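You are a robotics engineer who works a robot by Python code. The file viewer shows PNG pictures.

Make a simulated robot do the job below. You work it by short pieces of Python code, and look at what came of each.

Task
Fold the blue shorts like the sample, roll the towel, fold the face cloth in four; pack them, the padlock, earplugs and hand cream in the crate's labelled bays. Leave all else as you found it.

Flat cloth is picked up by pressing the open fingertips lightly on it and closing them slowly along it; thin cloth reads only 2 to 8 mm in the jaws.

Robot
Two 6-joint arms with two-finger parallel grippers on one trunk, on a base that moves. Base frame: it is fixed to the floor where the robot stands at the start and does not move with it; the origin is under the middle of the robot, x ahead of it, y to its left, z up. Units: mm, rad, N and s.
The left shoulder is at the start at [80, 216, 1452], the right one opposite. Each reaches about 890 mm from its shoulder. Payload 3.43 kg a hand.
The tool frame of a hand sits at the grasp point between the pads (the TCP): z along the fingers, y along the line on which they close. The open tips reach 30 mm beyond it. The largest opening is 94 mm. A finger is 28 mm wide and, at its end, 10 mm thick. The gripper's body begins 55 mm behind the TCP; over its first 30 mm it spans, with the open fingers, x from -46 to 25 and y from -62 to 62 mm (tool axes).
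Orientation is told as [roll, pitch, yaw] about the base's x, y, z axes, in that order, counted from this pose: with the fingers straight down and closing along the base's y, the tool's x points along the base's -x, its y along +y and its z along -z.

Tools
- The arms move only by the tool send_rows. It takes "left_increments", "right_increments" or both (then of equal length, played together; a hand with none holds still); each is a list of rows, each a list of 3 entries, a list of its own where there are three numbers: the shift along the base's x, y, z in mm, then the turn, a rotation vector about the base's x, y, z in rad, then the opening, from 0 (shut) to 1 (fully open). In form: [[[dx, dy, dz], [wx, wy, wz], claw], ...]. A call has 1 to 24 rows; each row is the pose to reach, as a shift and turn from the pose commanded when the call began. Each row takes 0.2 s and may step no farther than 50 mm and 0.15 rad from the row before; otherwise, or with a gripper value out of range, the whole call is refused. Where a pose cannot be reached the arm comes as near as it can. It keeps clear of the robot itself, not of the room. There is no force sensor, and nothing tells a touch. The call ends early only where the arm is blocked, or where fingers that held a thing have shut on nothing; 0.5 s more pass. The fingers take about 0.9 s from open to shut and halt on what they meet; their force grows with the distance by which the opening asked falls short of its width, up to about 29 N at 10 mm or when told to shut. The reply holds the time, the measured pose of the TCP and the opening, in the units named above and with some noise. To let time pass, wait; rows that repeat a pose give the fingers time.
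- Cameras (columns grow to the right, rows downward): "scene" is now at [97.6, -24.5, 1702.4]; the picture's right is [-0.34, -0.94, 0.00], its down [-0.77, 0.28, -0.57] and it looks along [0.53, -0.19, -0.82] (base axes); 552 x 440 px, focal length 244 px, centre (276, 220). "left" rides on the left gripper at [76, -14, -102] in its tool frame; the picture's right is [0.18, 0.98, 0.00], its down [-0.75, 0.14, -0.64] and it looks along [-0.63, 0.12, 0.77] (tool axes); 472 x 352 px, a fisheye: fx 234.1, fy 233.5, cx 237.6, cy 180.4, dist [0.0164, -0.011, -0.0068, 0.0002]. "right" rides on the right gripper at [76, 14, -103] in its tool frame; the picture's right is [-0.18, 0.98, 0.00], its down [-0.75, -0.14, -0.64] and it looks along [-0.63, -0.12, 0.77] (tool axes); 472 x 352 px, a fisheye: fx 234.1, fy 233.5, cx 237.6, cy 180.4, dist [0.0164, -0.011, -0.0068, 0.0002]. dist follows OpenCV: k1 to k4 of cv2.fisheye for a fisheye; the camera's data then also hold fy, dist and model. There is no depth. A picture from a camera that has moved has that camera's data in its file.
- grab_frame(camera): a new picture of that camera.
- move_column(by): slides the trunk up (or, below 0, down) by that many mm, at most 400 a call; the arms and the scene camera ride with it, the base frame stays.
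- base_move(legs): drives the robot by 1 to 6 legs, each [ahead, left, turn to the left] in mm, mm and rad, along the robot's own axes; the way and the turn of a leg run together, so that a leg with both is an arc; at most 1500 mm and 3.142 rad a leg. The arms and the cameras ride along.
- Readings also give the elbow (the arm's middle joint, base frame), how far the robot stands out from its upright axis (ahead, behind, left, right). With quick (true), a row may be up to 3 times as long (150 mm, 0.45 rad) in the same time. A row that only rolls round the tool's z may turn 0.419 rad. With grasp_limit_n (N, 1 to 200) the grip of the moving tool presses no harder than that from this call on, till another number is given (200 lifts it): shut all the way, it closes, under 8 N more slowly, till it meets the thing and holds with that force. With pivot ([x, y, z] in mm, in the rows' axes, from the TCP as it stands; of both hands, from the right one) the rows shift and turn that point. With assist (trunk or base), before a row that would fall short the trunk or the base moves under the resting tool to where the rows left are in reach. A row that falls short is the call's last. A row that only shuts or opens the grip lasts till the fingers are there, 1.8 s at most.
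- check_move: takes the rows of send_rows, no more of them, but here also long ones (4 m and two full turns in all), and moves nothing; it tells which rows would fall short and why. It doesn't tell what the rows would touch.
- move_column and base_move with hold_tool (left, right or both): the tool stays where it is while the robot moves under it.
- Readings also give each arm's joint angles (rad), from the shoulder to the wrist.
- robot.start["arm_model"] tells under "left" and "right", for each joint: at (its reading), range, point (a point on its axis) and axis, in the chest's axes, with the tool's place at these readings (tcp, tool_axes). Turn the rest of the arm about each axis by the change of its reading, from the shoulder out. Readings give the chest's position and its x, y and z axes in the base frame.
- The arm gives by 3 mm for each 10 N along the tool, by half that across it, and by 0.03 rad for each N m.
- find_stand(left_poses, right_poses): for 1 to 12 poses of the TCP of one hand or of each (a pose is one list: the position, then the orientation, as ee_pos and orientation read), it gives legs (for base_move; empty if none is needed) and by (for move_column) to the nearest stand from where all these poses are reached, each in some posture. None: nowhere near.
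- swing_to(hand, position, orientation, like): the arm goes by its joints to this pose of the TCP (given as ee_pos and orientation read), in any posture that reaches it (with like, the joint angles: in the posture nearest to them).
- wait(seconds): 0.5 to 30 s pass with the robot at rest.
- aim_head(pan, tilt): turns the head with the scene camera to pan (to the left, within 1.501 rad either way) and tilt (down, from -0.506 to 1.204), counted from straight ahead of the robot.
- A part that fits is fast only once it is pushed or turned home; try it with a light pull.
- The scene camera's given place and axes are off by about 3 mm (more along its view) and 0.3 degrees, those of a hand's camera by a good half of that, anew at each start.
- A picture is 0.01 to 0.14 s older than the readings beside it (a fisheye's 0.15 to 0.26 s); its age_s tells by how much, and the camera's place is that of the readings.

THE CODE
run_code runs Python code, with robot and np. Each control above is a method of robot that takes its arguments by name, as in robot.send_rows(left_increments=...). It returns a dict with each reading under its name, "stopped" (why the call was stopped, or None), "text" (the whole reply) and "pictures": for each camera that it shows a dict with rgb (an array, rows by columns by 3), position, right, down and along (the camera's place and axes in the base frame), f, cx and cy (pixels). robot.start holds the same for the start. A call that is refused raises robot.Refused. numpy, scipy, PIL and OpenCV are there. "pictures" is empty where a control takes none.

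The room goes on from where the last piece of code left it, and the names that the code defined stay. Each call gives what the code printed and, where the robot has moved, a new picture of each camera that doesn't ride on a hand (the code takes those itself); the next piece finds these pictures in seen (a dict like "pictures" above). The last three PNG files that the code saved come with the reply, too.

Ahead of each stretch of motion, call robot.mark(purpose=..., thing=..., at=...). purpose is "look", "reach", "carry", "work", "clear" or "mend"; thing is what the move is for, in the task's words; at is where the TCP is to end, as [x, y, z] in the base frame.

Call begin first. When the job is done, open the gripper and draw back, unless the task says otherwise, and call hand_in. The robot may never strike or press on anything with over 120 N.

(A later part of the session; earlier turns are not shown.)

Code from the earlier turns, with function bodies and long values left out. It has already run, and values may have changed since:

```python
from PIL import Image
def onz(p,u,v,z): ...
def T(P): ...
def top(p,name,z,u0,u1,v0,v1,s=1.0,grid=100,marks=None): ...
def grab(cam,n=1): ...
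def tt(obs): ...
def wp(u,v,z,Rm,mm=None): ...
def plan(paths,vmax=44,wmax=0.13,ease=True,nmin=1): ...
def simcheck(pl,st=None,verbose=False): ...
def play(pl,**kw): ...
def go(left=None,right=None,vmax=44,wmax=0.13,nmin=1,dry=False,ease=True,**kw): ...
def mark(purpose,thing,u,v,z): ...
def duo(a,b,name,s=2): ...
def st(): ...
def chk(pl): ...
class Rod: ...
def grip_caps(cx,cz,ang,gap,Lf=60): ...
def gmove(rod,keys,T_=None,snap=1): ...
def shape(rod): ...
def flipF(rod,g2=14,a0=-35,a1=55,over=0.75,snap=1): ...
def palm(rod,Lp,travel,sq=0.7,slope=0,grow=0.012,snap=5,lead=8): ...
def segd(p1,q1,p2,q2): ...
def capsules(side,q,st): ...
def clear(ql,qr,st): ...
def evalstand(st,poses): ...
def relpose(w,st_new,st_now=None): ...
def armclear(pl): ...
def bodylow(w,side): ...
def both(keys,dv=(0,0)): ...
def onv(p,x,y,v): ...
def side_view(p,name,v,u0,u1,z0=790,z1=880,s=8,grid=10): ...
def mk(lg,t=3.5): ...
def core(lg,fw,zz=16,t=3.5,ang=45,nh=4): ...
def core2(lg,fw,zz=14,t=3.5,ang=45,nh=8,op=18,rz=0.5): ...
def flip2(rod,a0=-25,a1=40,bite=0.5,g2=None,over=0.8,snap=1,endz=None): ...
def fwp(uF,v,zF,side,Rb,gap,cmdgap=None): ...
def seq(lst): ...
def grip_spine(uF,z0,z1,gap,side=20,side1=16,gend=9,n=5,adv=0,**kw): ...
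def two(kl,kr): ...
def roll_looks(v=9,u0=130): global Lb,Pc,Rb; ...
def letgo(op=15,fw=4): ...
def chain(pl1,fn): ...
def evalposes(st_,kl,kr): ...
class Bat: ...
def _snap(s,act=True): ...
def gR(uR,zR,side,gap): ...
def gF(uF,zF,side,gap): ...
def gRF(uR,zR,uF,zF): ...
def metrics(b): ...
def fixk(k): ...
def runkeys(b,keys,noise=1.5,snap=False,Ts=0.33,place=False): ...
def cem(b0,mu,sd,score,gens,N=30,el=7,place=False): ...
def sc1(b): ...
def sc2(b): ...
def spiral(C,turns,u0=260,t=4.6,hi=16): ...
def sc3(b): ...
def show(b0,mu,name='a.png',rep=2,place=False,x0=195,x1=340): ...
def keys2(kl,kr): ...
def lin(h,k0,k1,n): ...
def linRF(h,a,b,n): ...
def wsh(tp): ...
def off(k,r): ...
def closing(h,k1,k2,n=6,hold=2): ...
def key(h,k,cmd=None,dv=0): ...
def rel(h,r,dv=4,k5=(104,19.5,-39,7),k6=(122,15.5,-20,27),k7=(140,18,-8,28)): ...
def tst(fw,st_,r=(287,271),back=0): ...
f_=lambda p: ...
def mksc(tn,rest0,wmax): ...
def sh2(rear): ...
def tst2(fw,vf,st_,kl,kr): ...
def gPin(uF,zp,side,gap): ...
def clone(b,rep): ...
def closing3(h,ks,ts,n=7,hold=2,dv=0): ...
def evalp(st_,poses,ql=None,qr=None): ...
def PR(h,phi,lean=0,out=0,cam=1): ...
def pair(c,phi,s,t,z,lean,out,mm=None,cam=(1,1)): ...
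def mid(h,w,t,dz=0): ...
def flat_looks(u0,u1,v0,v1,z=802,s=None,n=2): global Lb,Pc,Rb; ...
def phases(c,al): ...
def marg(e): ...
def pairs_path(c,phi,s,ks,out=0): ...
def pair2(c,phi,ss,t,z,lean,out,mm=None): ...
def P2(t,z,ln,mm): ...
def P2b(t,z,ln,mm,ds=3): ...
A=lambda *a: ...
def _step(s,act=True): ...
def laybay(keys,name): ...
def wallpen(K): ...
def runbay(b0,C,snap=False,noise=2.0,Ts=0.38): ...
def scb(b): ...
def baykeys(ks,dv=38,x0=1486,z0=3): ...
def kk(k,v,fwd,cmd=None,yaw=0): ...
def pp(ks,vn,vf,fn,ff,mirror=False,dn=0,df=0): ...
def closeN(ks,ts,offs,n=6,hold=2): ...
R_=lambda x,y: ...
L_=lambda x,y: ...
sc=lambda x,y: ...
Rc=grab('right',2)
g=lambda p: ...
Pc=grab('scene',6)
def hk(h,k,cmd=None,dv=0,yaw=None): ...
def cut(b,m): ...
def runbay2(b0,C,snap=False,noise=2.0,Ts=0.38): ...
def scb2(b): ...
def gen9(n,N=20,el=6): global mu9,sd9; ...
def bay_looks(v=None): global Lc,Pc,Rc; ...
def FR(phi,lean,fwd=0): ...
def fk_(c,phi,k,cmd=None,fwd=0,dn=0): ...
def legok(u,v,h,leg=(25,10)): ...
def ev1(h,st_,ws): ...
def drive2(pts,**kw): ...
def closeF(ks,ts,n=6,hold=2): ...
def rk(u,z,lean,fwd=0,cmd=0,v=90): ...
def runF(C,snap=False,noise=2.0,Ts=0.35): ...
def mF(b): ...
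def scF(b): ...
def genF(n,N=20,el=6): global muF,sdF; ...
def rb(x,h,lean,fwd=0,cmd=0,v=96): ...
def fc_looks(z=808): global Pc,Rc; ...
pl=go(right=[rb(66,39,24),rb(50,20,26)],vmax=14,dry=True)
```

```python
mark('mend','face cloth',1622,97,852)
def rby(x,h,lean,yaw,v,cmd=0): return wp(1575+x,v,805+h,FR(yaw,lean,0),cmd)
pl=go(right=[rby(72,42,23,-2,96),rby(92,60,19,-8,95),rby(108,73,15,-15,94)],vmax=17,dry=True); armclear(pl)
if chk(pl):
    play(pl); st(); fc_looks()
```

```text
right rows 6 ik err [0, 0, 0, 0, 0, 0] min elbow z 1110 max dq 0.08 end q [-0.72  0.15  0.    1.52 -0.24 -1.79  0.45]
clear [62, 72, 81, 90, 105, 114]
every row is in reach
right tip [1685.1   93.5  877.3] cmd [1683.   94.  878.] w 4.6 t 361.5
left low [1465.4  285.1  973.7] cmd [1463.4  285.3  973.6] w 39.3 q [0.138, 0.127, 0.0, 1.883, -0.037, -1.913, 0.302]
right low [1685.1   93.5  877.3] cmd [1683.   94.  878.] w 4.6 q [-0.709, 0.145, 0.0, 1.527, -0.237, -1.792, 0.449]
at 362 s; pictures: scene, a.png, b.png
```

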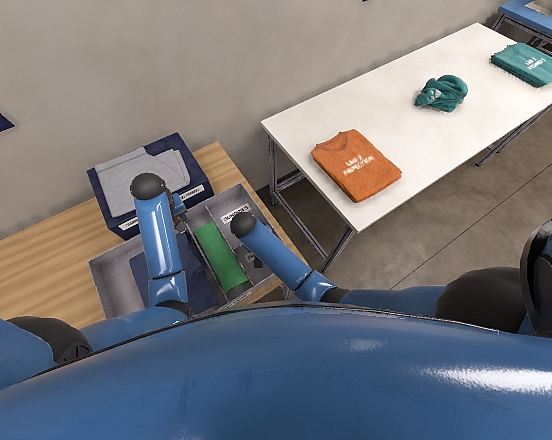

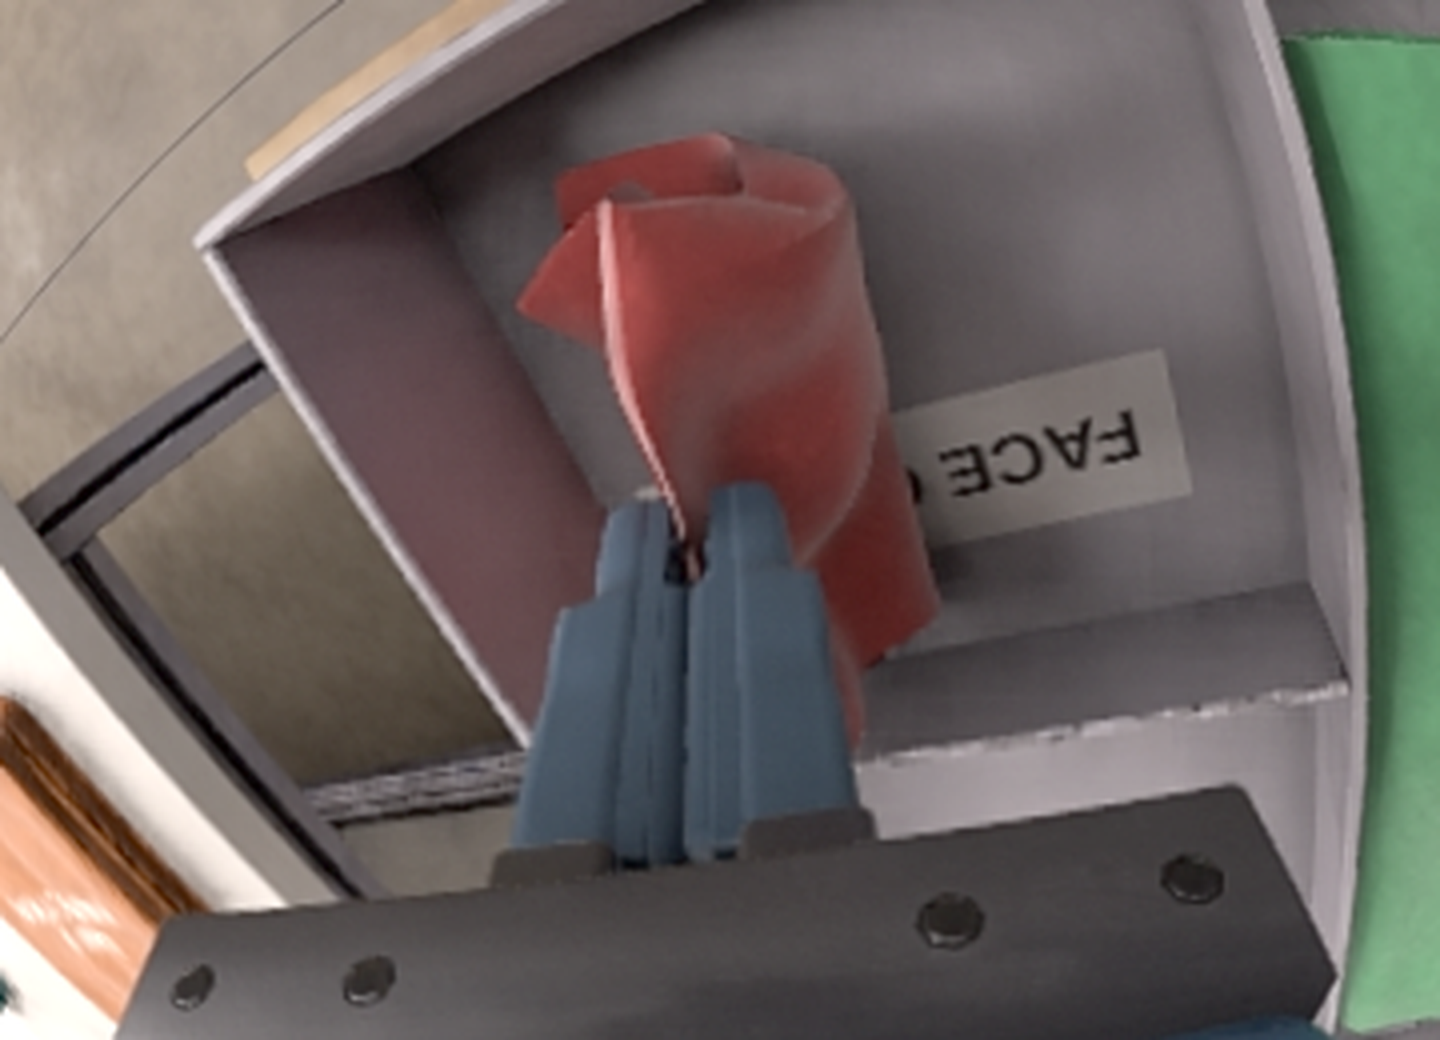

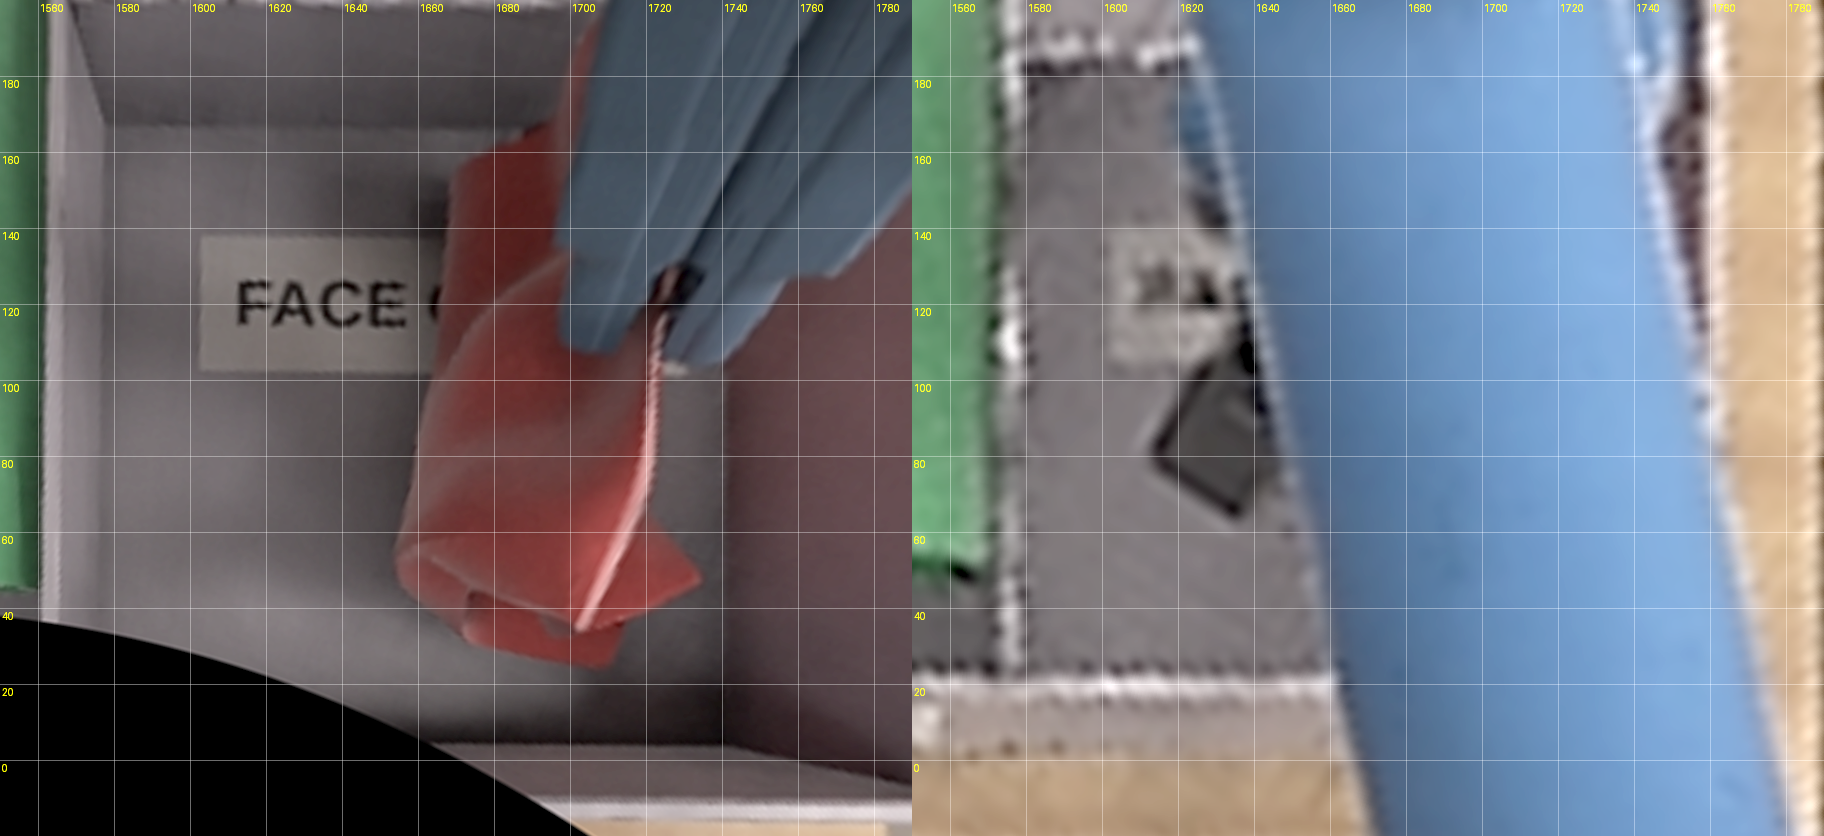

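```python
pl=go(right=[rby(124,86,11,-16,92),rby(133,96,10,-16,90)],vmax=14,dry=True); armclear(pl)
if chk(pl):
    play(pl); st(); fc_looks()
```

```text
right rows 4 ik err [0, 0, 0, 0] min elbow z 1106 max dq 0.05 end q [-0.61  0.11  0.    1.66 -0.17 -1.83  0.37]
clear [124, 140, 153, 158]
every row is in reach
right tip [1709.9   89.4  900.9] cmd [1708.   90.  901.] w 4.6 t 362.9
left low [1465.1  285.3  973.6] cmd [1463.4  285.3  973.6] w 39.3 q [0.138, 0.127, 0.0, 1.883, -0.037, -1.913, 0.302]
right low [1709.9   89.4  900.9] cmd [1708.   90.  901.] w 4.6 q [-0.604, 0.103, 0.0, 1.67, -0.168, -1.836, 0.363]
at 363 s; pictures: scene, a.png, b.png
```

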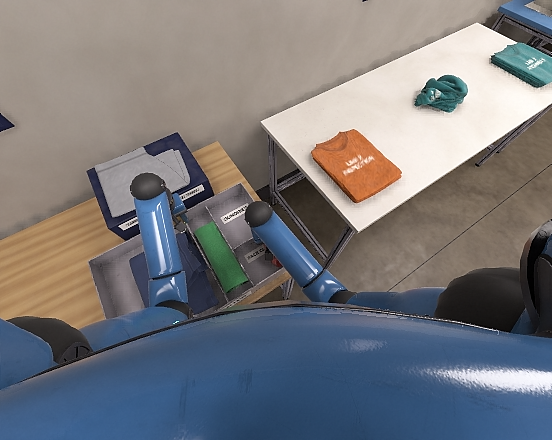

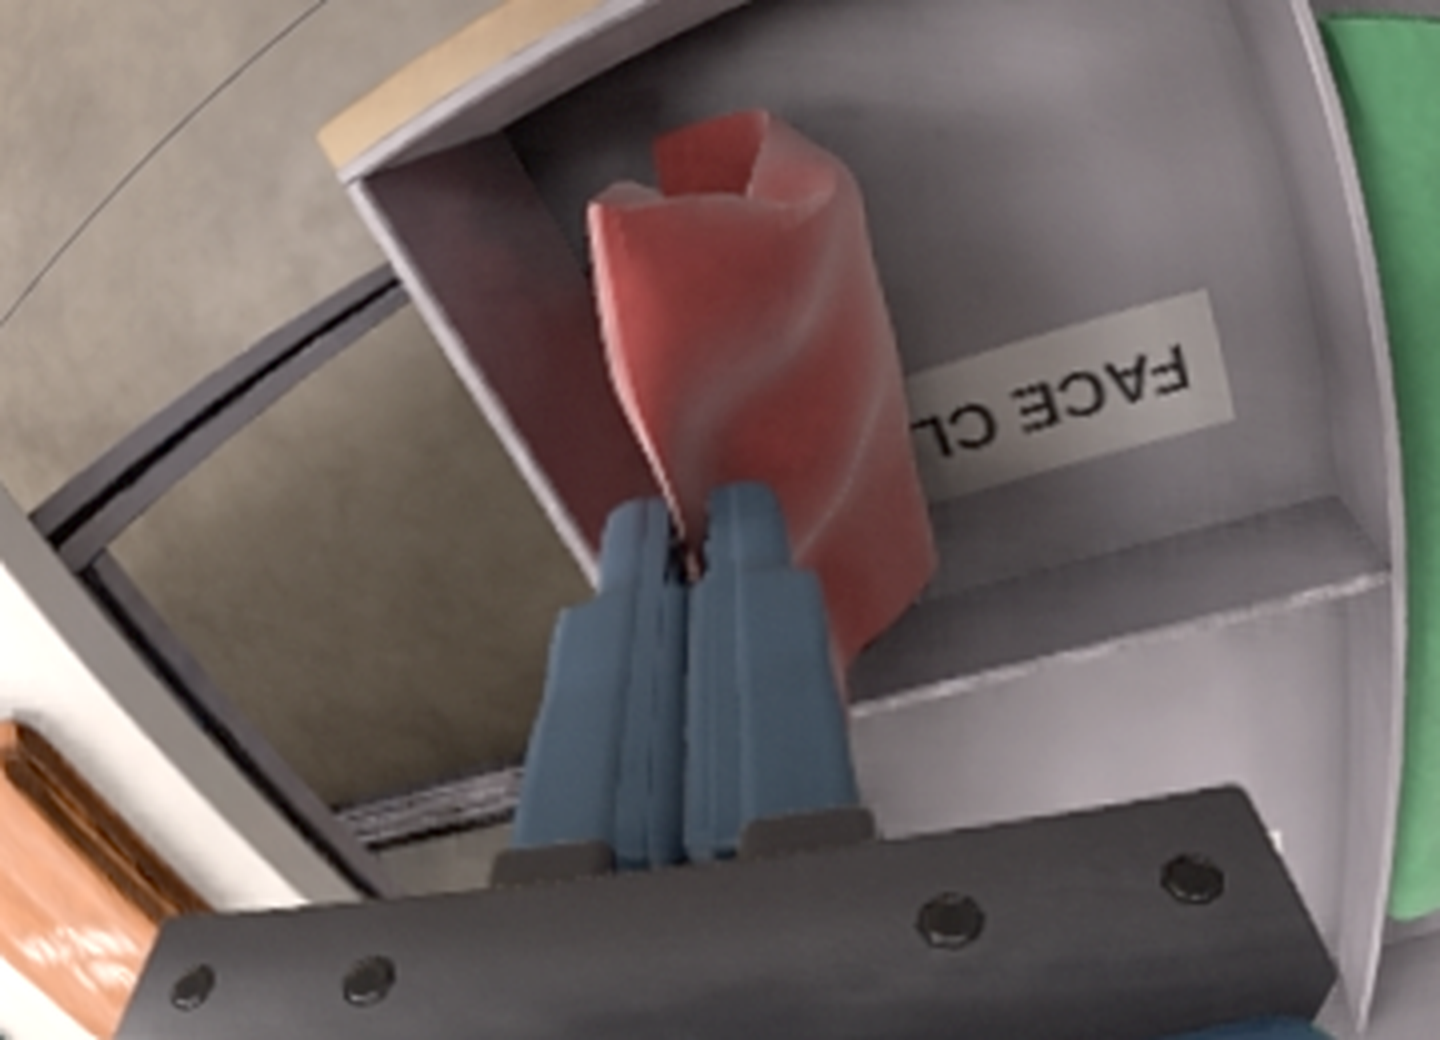

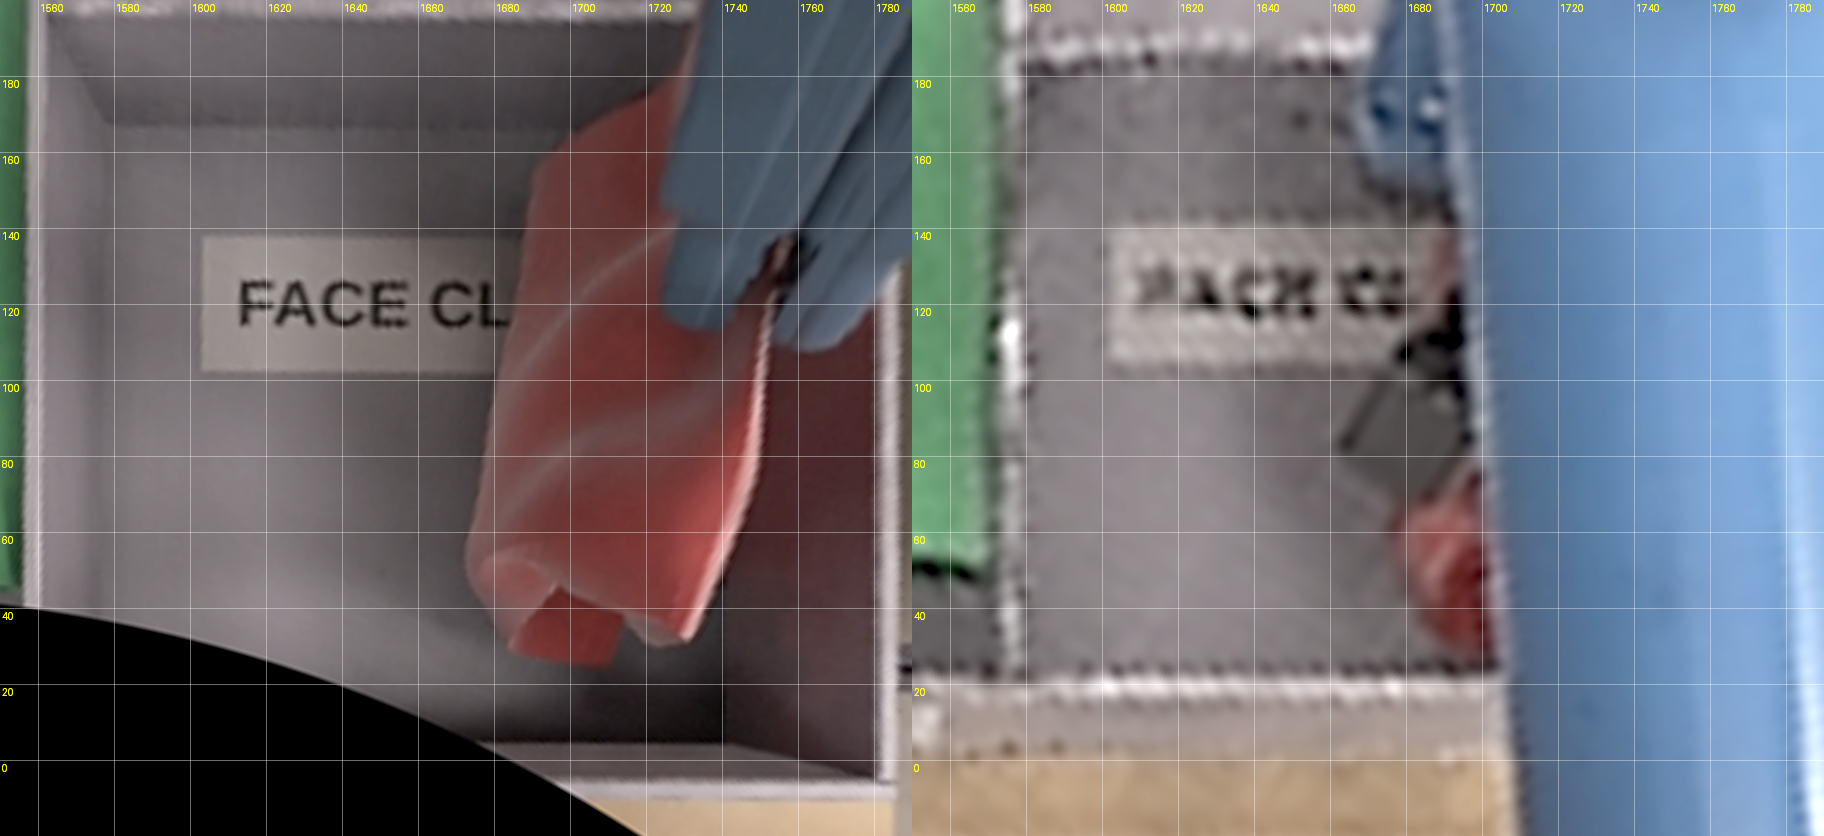

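```python
pl=go(right=[rby(131,86,10,-16,84),rby(118,75,13,-16,84),rby(93,56,19,-16,87),rby(73,39,23,-16,90)],vmax=15,dry=True); armclear(pl)
if chk(pl):
    play(pl); st(); fc_looks()
```

```text
right rows 8 ik err [0, 0, 0, 0, 0, 0, 0, 0] min elbow z 1105 max dq 0.08 end q [-0.86  0.24  0.    1.27 -0.32 -1.75  0.63]
clear [160, 150, 131, 113, 97, 84, 73, 69]
every row is in reach
right tip [1649.6   89.8  843.3] cmd [1648.   90.  844.] w 4.6 t 365.5
left low [1465.5  285.   973.9] cmd [1463.4  285.3  973.6] w 39.3 q [0.138, 0.127, 0.0, 1.883, -0.037, -1.913, 0.302]
right low [1649.6   89.8  843.3] cmd [1648.   90.  844.] w 4.6 q [-0.85, 0.234, 0.0, 1.269, -0.318, -1.747, 0.634]
at 366 s; pictures: scene, a.png, b.png
```

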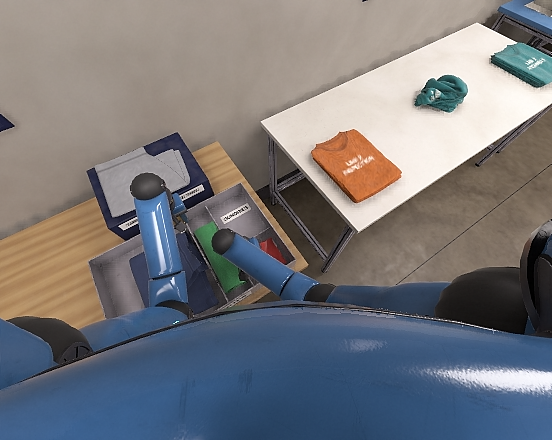

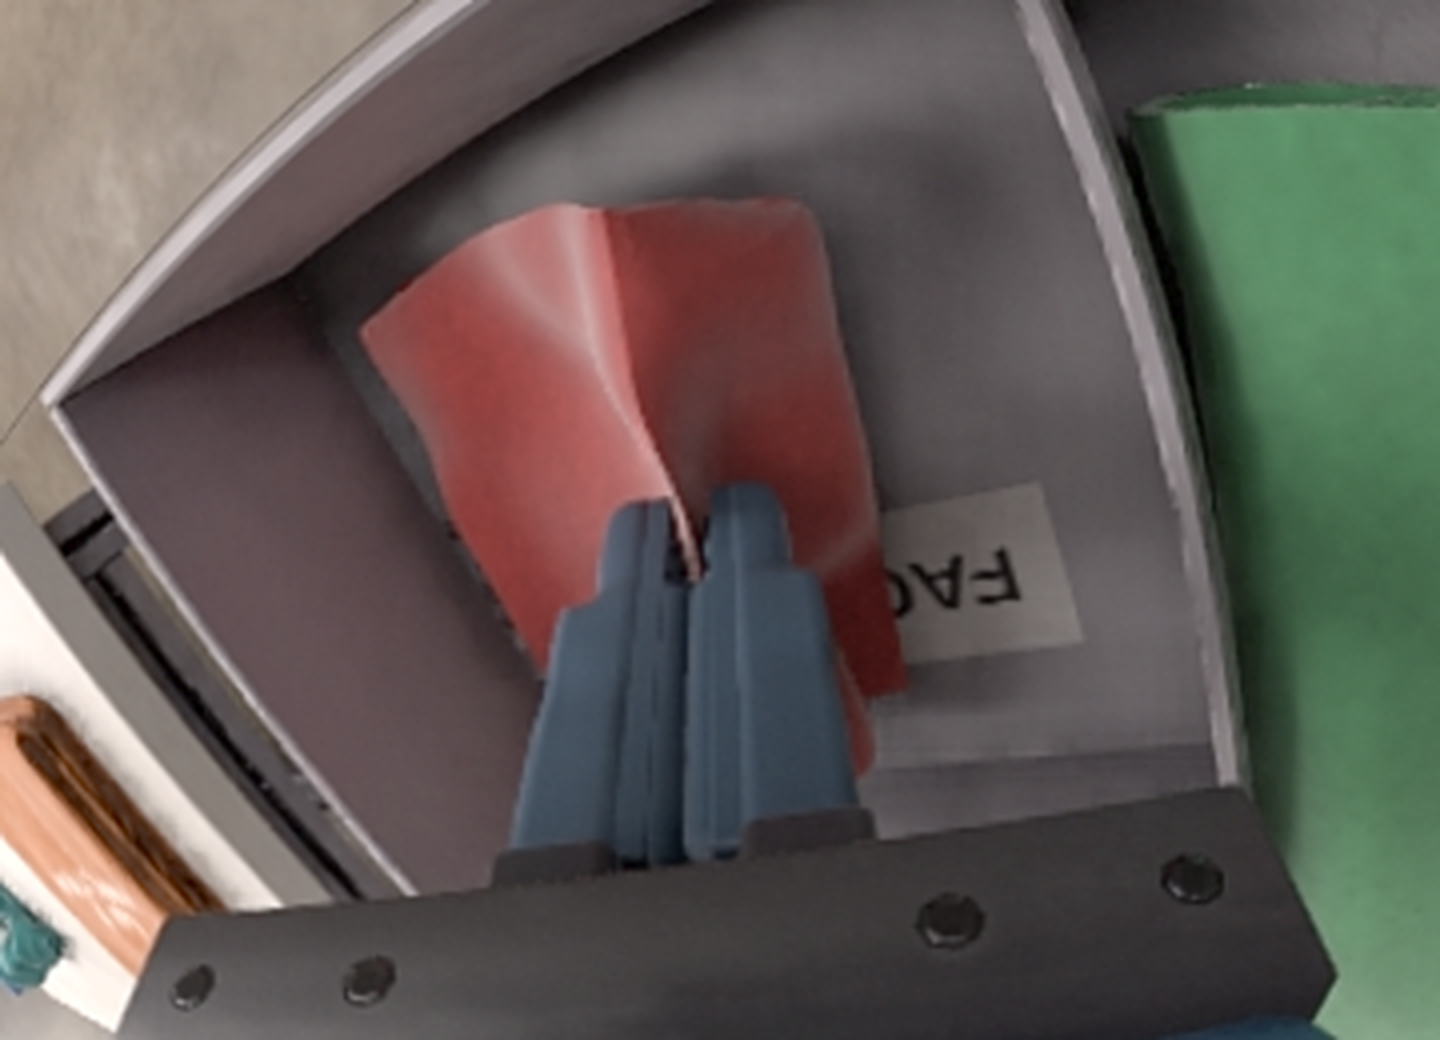

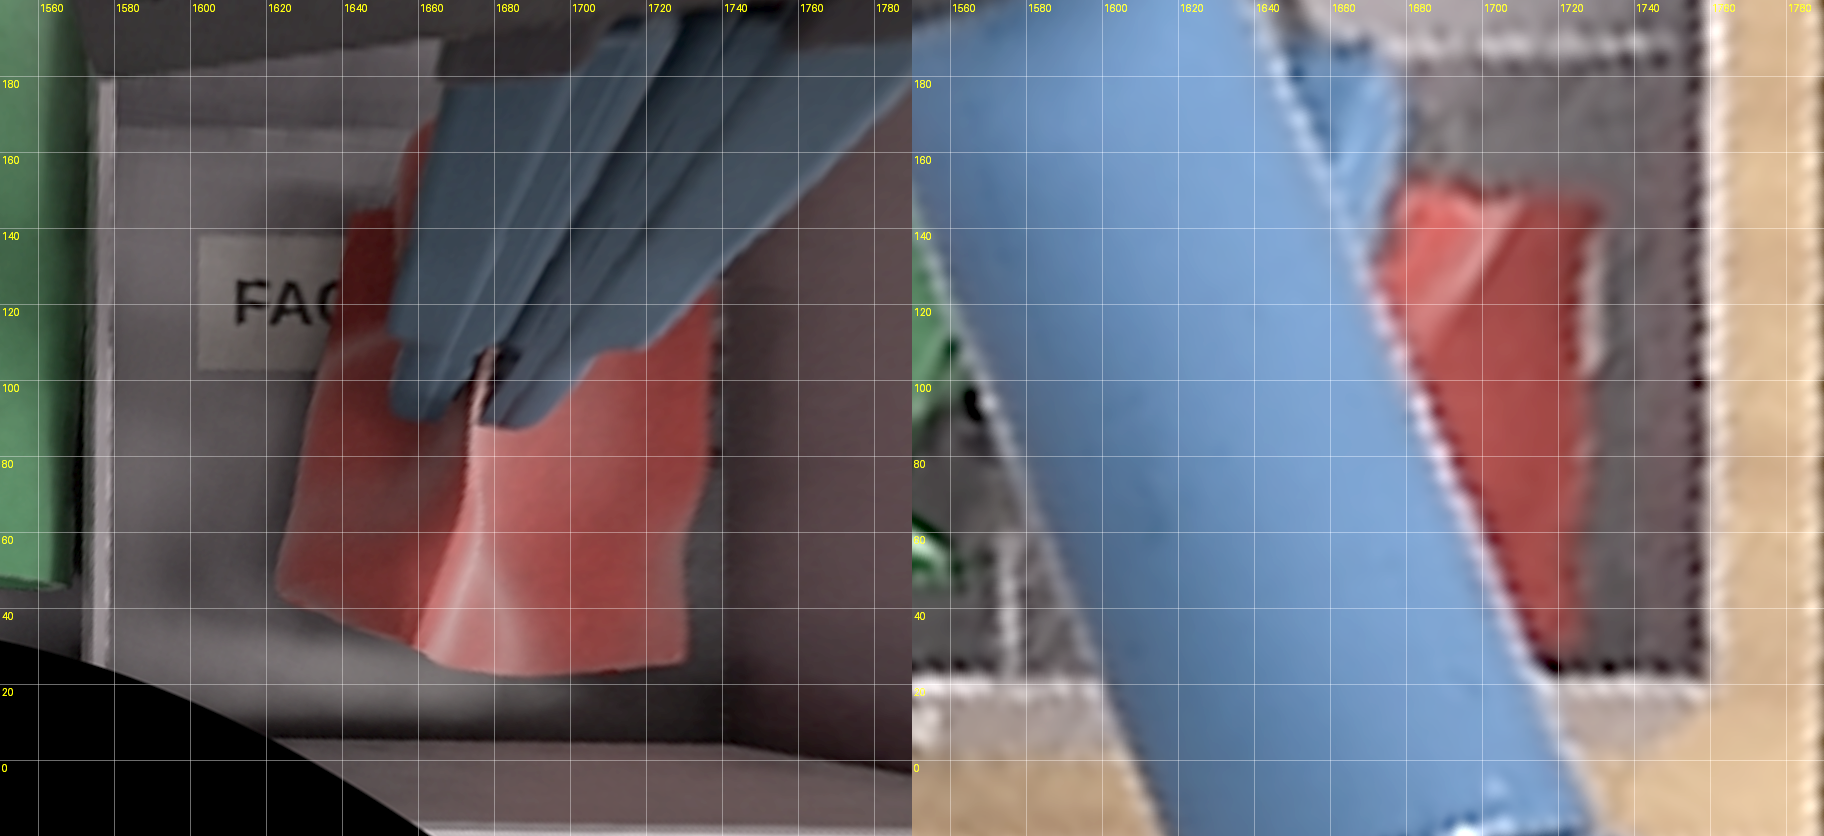

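```python
mark('carry','face cloth',1620,93,848)
pl1=plan({'right':[rby(64,27,25,-16,91.5),rby(56,16,27,-16,93)]},vmax=12)
rows=[rby(53,14,27,-16,93.5,10),rby(50,13,27,-16,94,18),rby(47,13,26,-16,94.5,24),rby(43,15,25,-16,95,26)]
pl=chain({'right':pl1['right']+rows},lambda:plan({'right':[rby(37,38,20,-14,96,26),rby(52,80,12,-8,92,30)]},vmax=22))
simcheck(pl);armclear(pl)
if chk(pl):
    play({'right':pl['right'][:len(pl1['right'])+4]})
    mark('clear','face cloth',1621,92,914)
    play({'right':pl['right'][len(pl1['right'])+4:]}); st(); fc_looks()
```

```text
right rows 13 ik err [0, 0, 0, 0, 0, 0, 0, 0, 0, 0, 0, 0, 0] min elbow z 1110 max dq 0.13 end q [-0.83  0.16  0.    1.54 -0.19 -1.8   0.45]
clear [65, 62, 60, 60, 60, 59, 59, 57, 53, 53, 61, 74, 82]
every row is in reach
right tip [1621.4   94.4  818.8] cmd [1618.   95.  820.] w 25.1 t 367.5
right tip [1628.8   92.1  885.4] cmd [1627.   92.  885.] w 29.7 t 369.1
left low [1465.1  285.4  973.6] cmd [1463.4  285.3  973.6] w 39.3 q [0.138, 0.127, 0.0, 1.883, -0.037, -1.913, 0.302]
right low [1628.8   92.1  885.4] cmd [1627.   92.  885.] w 29.7 q [-0.822, 0.154, 0.0, 1.552, -0.192, -1.799, 0.445]
at 369 s; pictures: scene, a.png, b.png
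```

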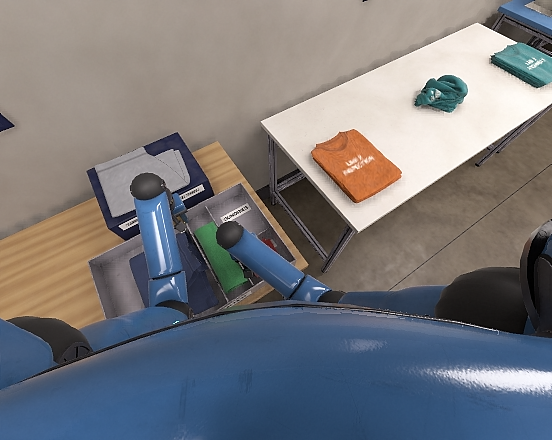

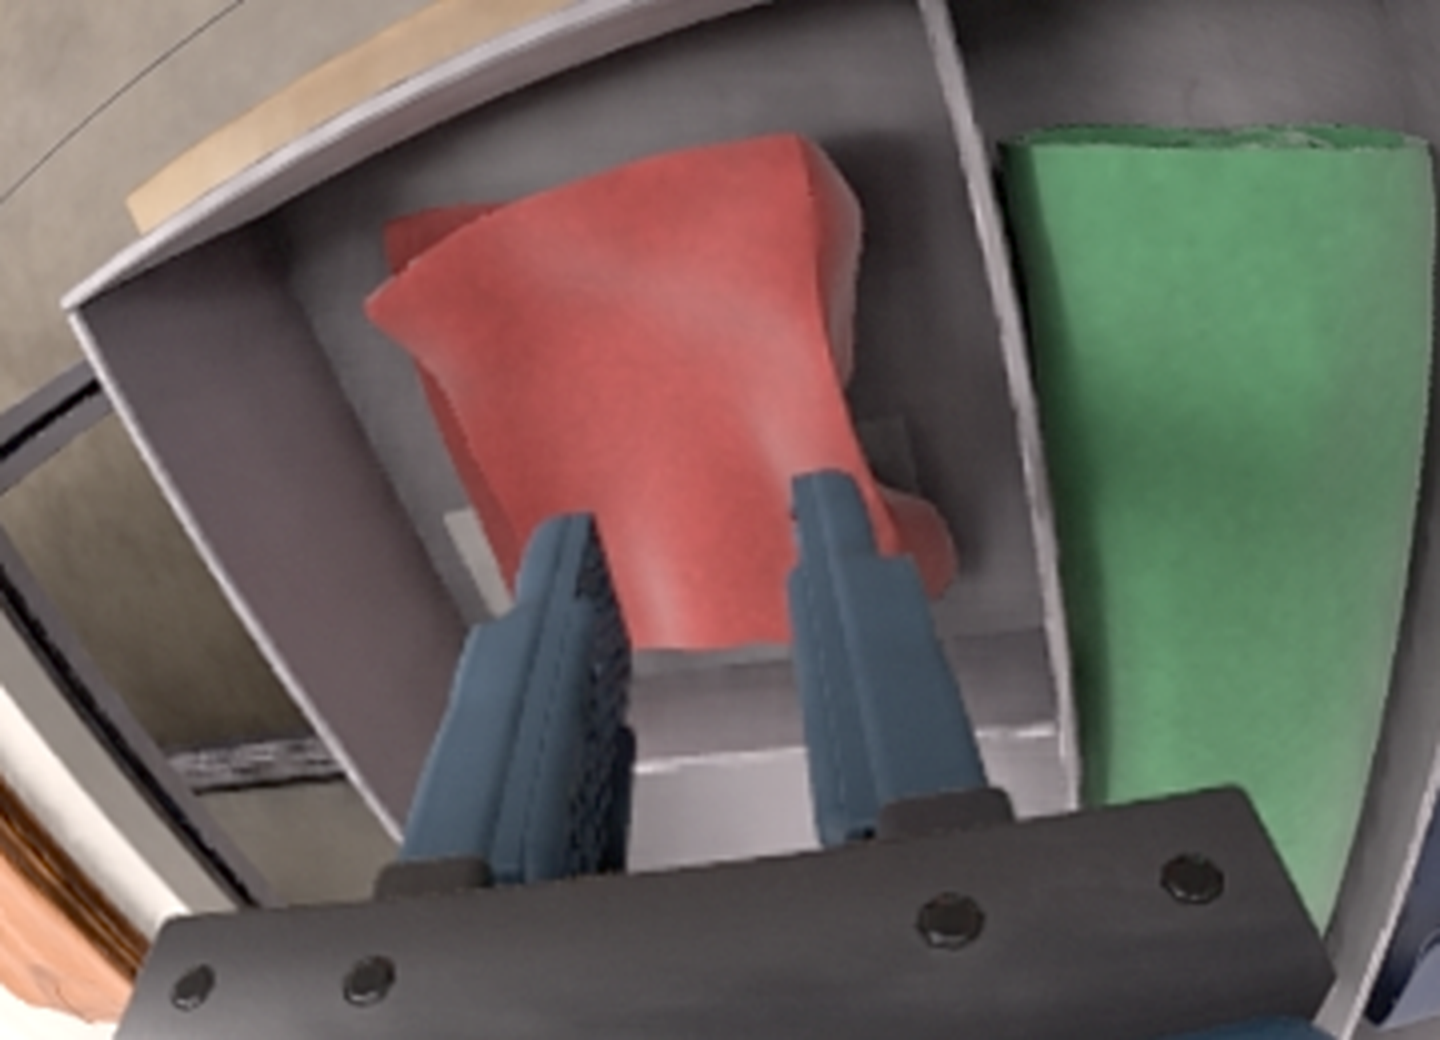

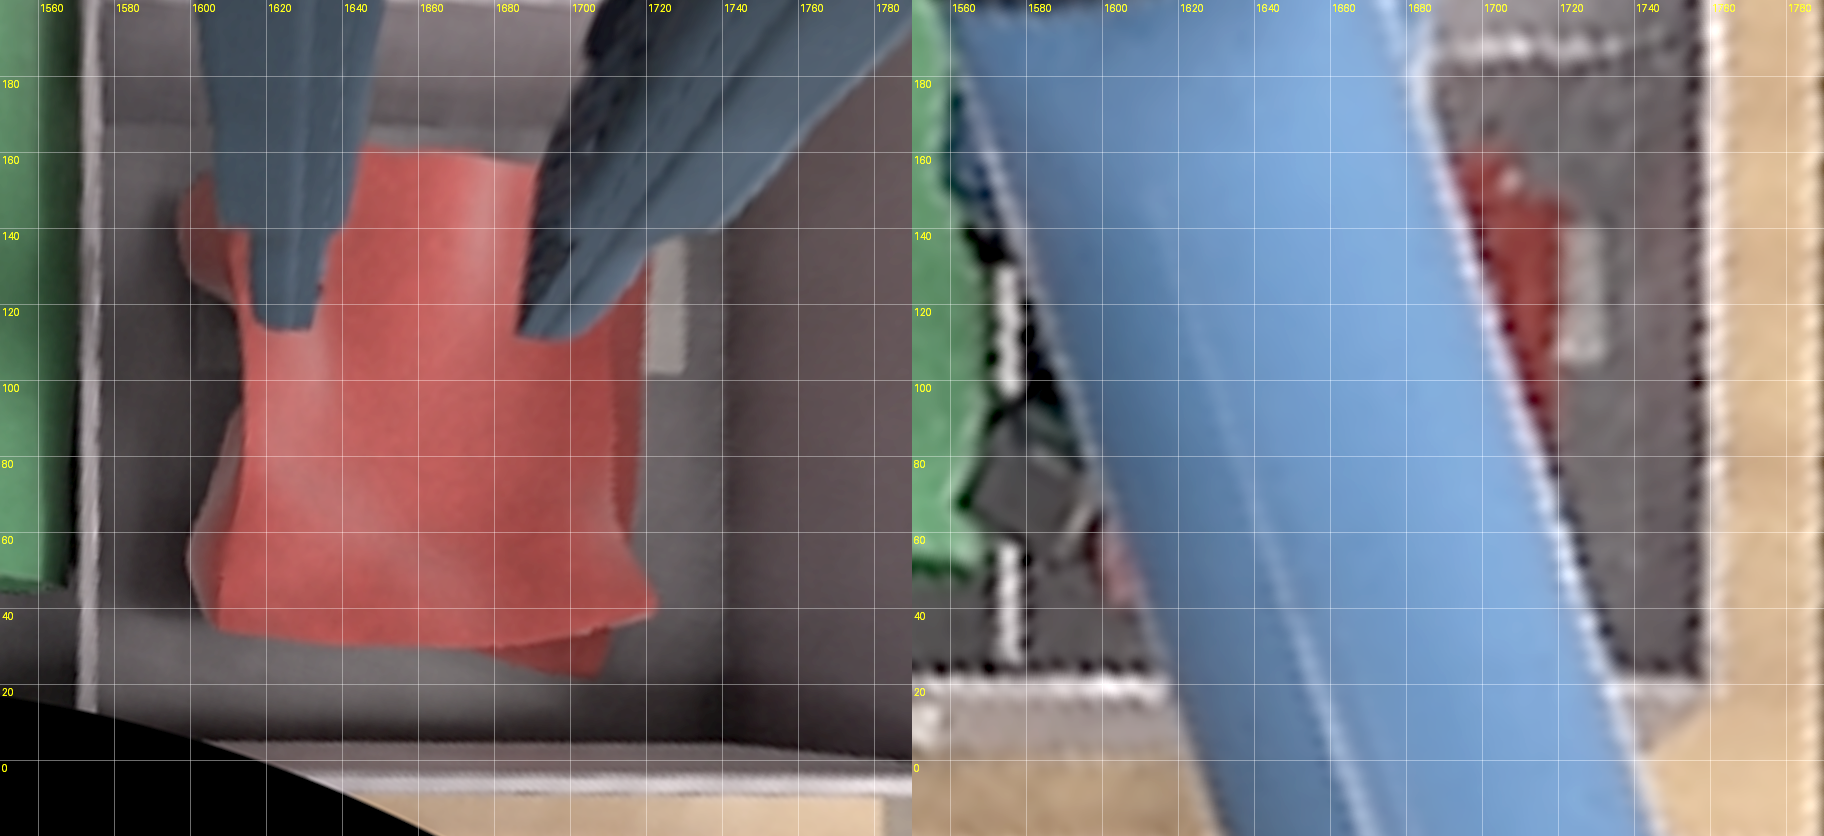

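```python
R1c=Rc
mark('carry','padlock',1630,345,838)
wl=wp(1630,345,868,FR(0,0,0),0); wr=wp(1765,60,930,FR(-15,4,4),50)
pl=go(left=[wp(1560,325,945,FR(0,0,3),0),wl],right=[mid('right',wr,0.5,14),wr],vmax=38,dry=True); armclear(pl)
if chk(pl):
    play(pl); st(); fc_looks(); Lc=grab('left',2); duo(Lc,Rc,'c.png')
```

```text
left rows 7 ik err [0, 0, 0, 0, 0, 0, 0] min elbow z 1110 max dq 0.21 end q [-0.11  0.51  0.    0.98 -0.   -1.49  0.6 ]
right rows 7 ik err [0, 0, 0, 0, 0, 0, 0] min elbow z 1099 max dq 0.1 end q [-0.41 -0.03  0.    1.92 -0.08 -1.83  0.15]
clear [89, 100, 115, 128, 138, 152, 160]
every row is in reach
left tip [1631.6  344.   868.5] cmd [1630.  345.  868.] w 39.3 t 371.1
right tip [1766.9   59.6  929.6] cmd [1765.   60.  930.] w 49.5 t 371.1
left low [1631.6  344.   868.5] cmd [1630.  345.  868.] w 39.3 q [-0.119, 0.518, 0.0, 0.974, -0.002, -1.492, 0.604]
right low [1763.6   47.   928.8] cmd [1761.7   47.5  929.1] w 49.5 q [-0.396, -0.03, 0.0, 1.92, -0.084, -1.836, 0.147]
at 371 s; pictures: scene, a.png, b.png, c.png
```

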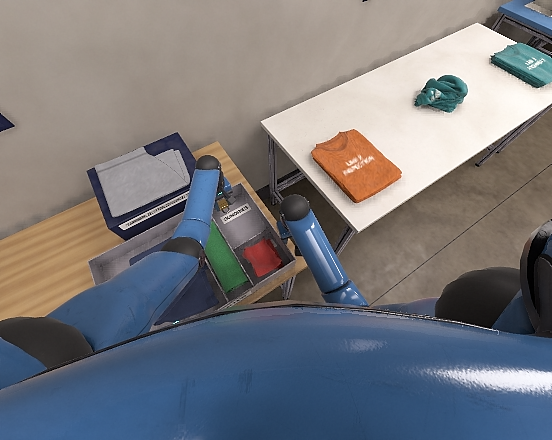

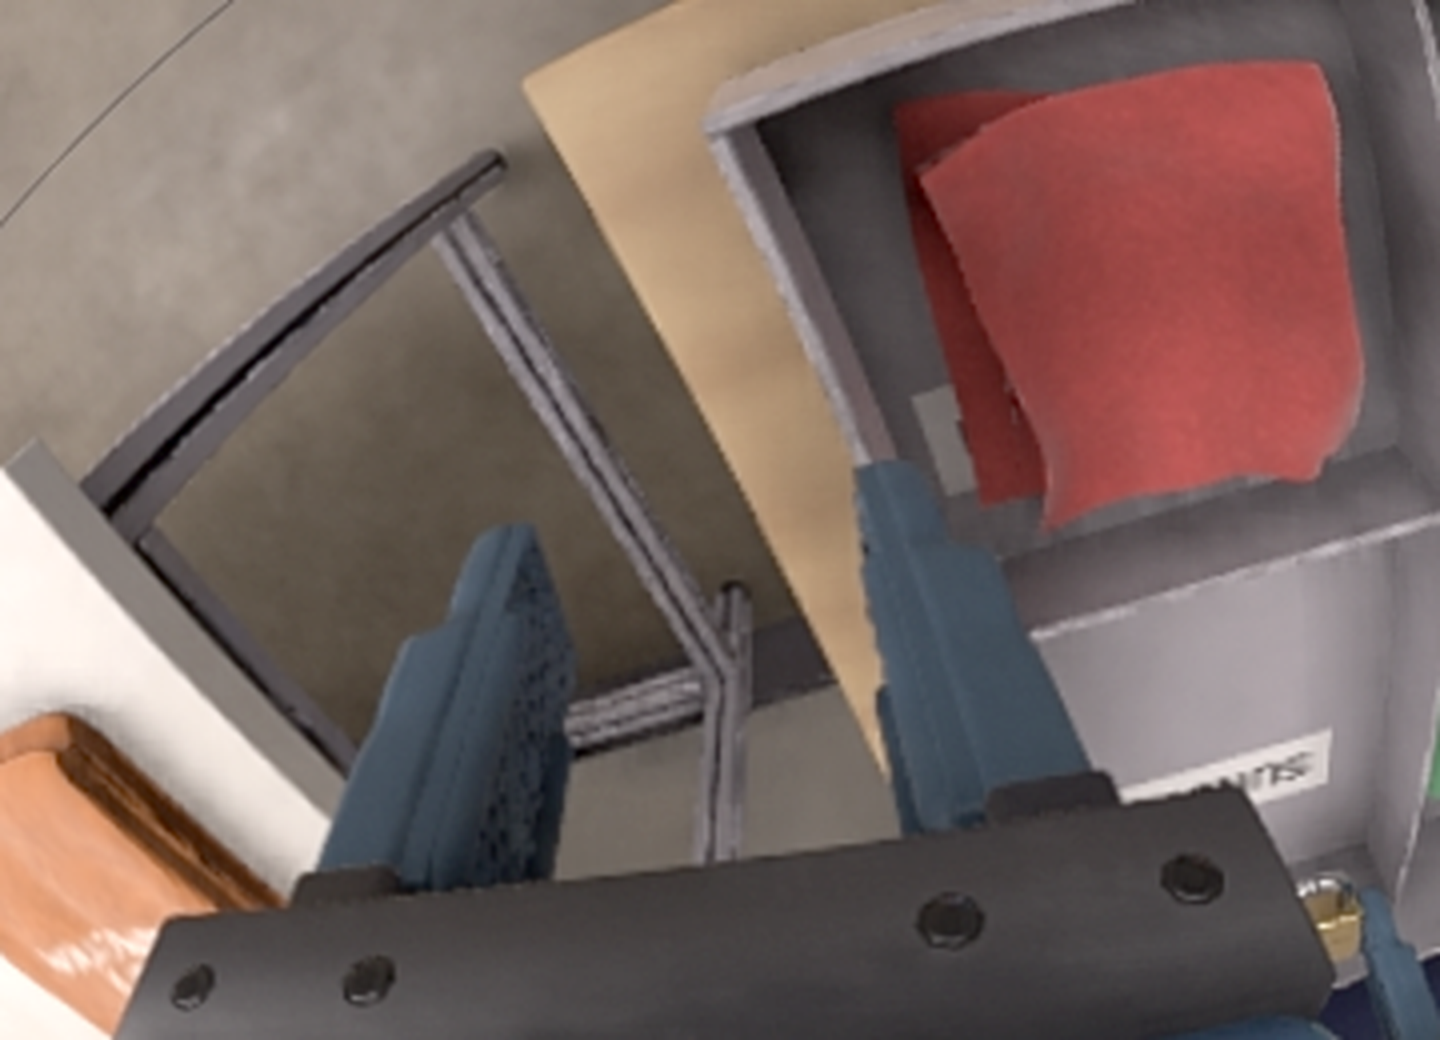

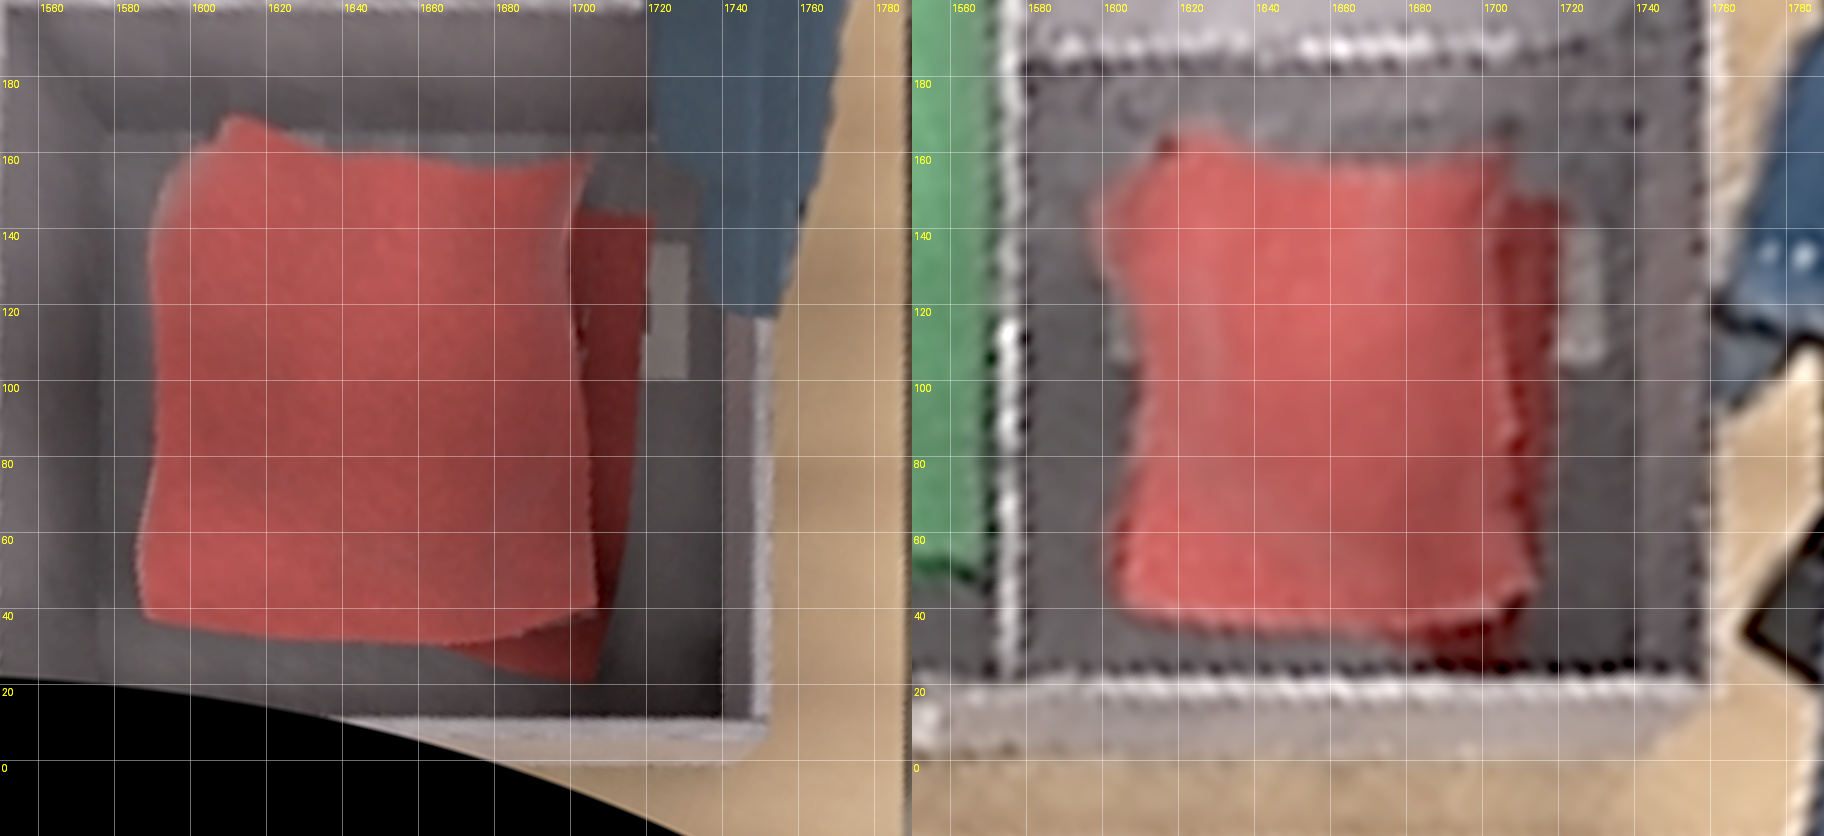

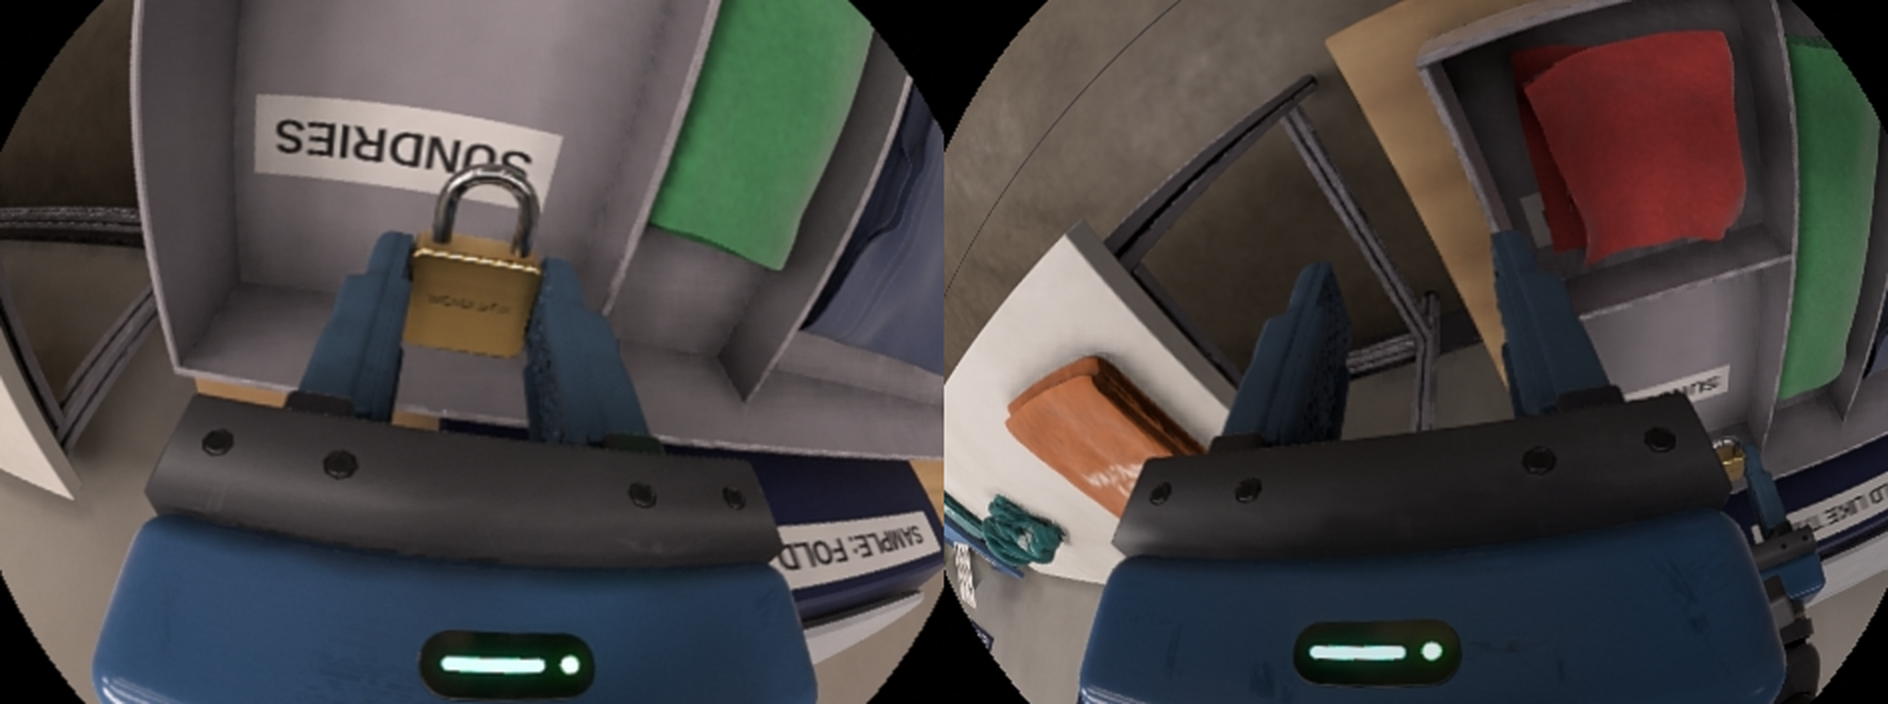

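```python
A1=lambda x,y:(R1c,60+x/4-0.5,y/4-0.5); A2=lambda x,y:(Rc,60+x/4-0.5,y/4-0.5)
print('label corner',tt([A1(443,513),A2(912,397)]))
print('floor corner',tt([A1(1043,627),A2(1396,447)]))
print('ridge near',tt([A1(800,135),A2(1318,65)]))
print('top near corner',tt([A1(367,303),A2(922,176)]))
print('bottom near corner',tt([A1(385,222),A2(893,105)]))
print('sundries label',tt([L_(563,135),A2(1332,730)]))
print('far wall',T(onz(*L_(180,372),872)),T(onz(*L_(243,283),805)),T(onz(*L_(607,315),835)))
```

```text
label corner (array([1730.6,  101.6,  805.9]), array([0.4, 0.4]))
floor corner (array([1577.4,  167.3,  807.4]), array([0.5, 0.5]))
ridge near (array([1602.6,   32.7,  834.3]), array([0.5, 0.5]))
top near corner (array([1707.4,   36.6,  827.3]), array([0.5, 0.5]))
bottom near corner (array([1706.1,   20.8,  808. ]), array([0.7, 0.7]))
sundries label (array([1602.2,  300.7,  804. ]), array([0.4, 0.4]))
far wall [1747.25658986  401.68861034  872.        ] [1743.70809685  398.05246507  805.        ] [1568.5423523   366.16710589  835.        ]
at 371 s; pictures: none, as the robot has not moved
```

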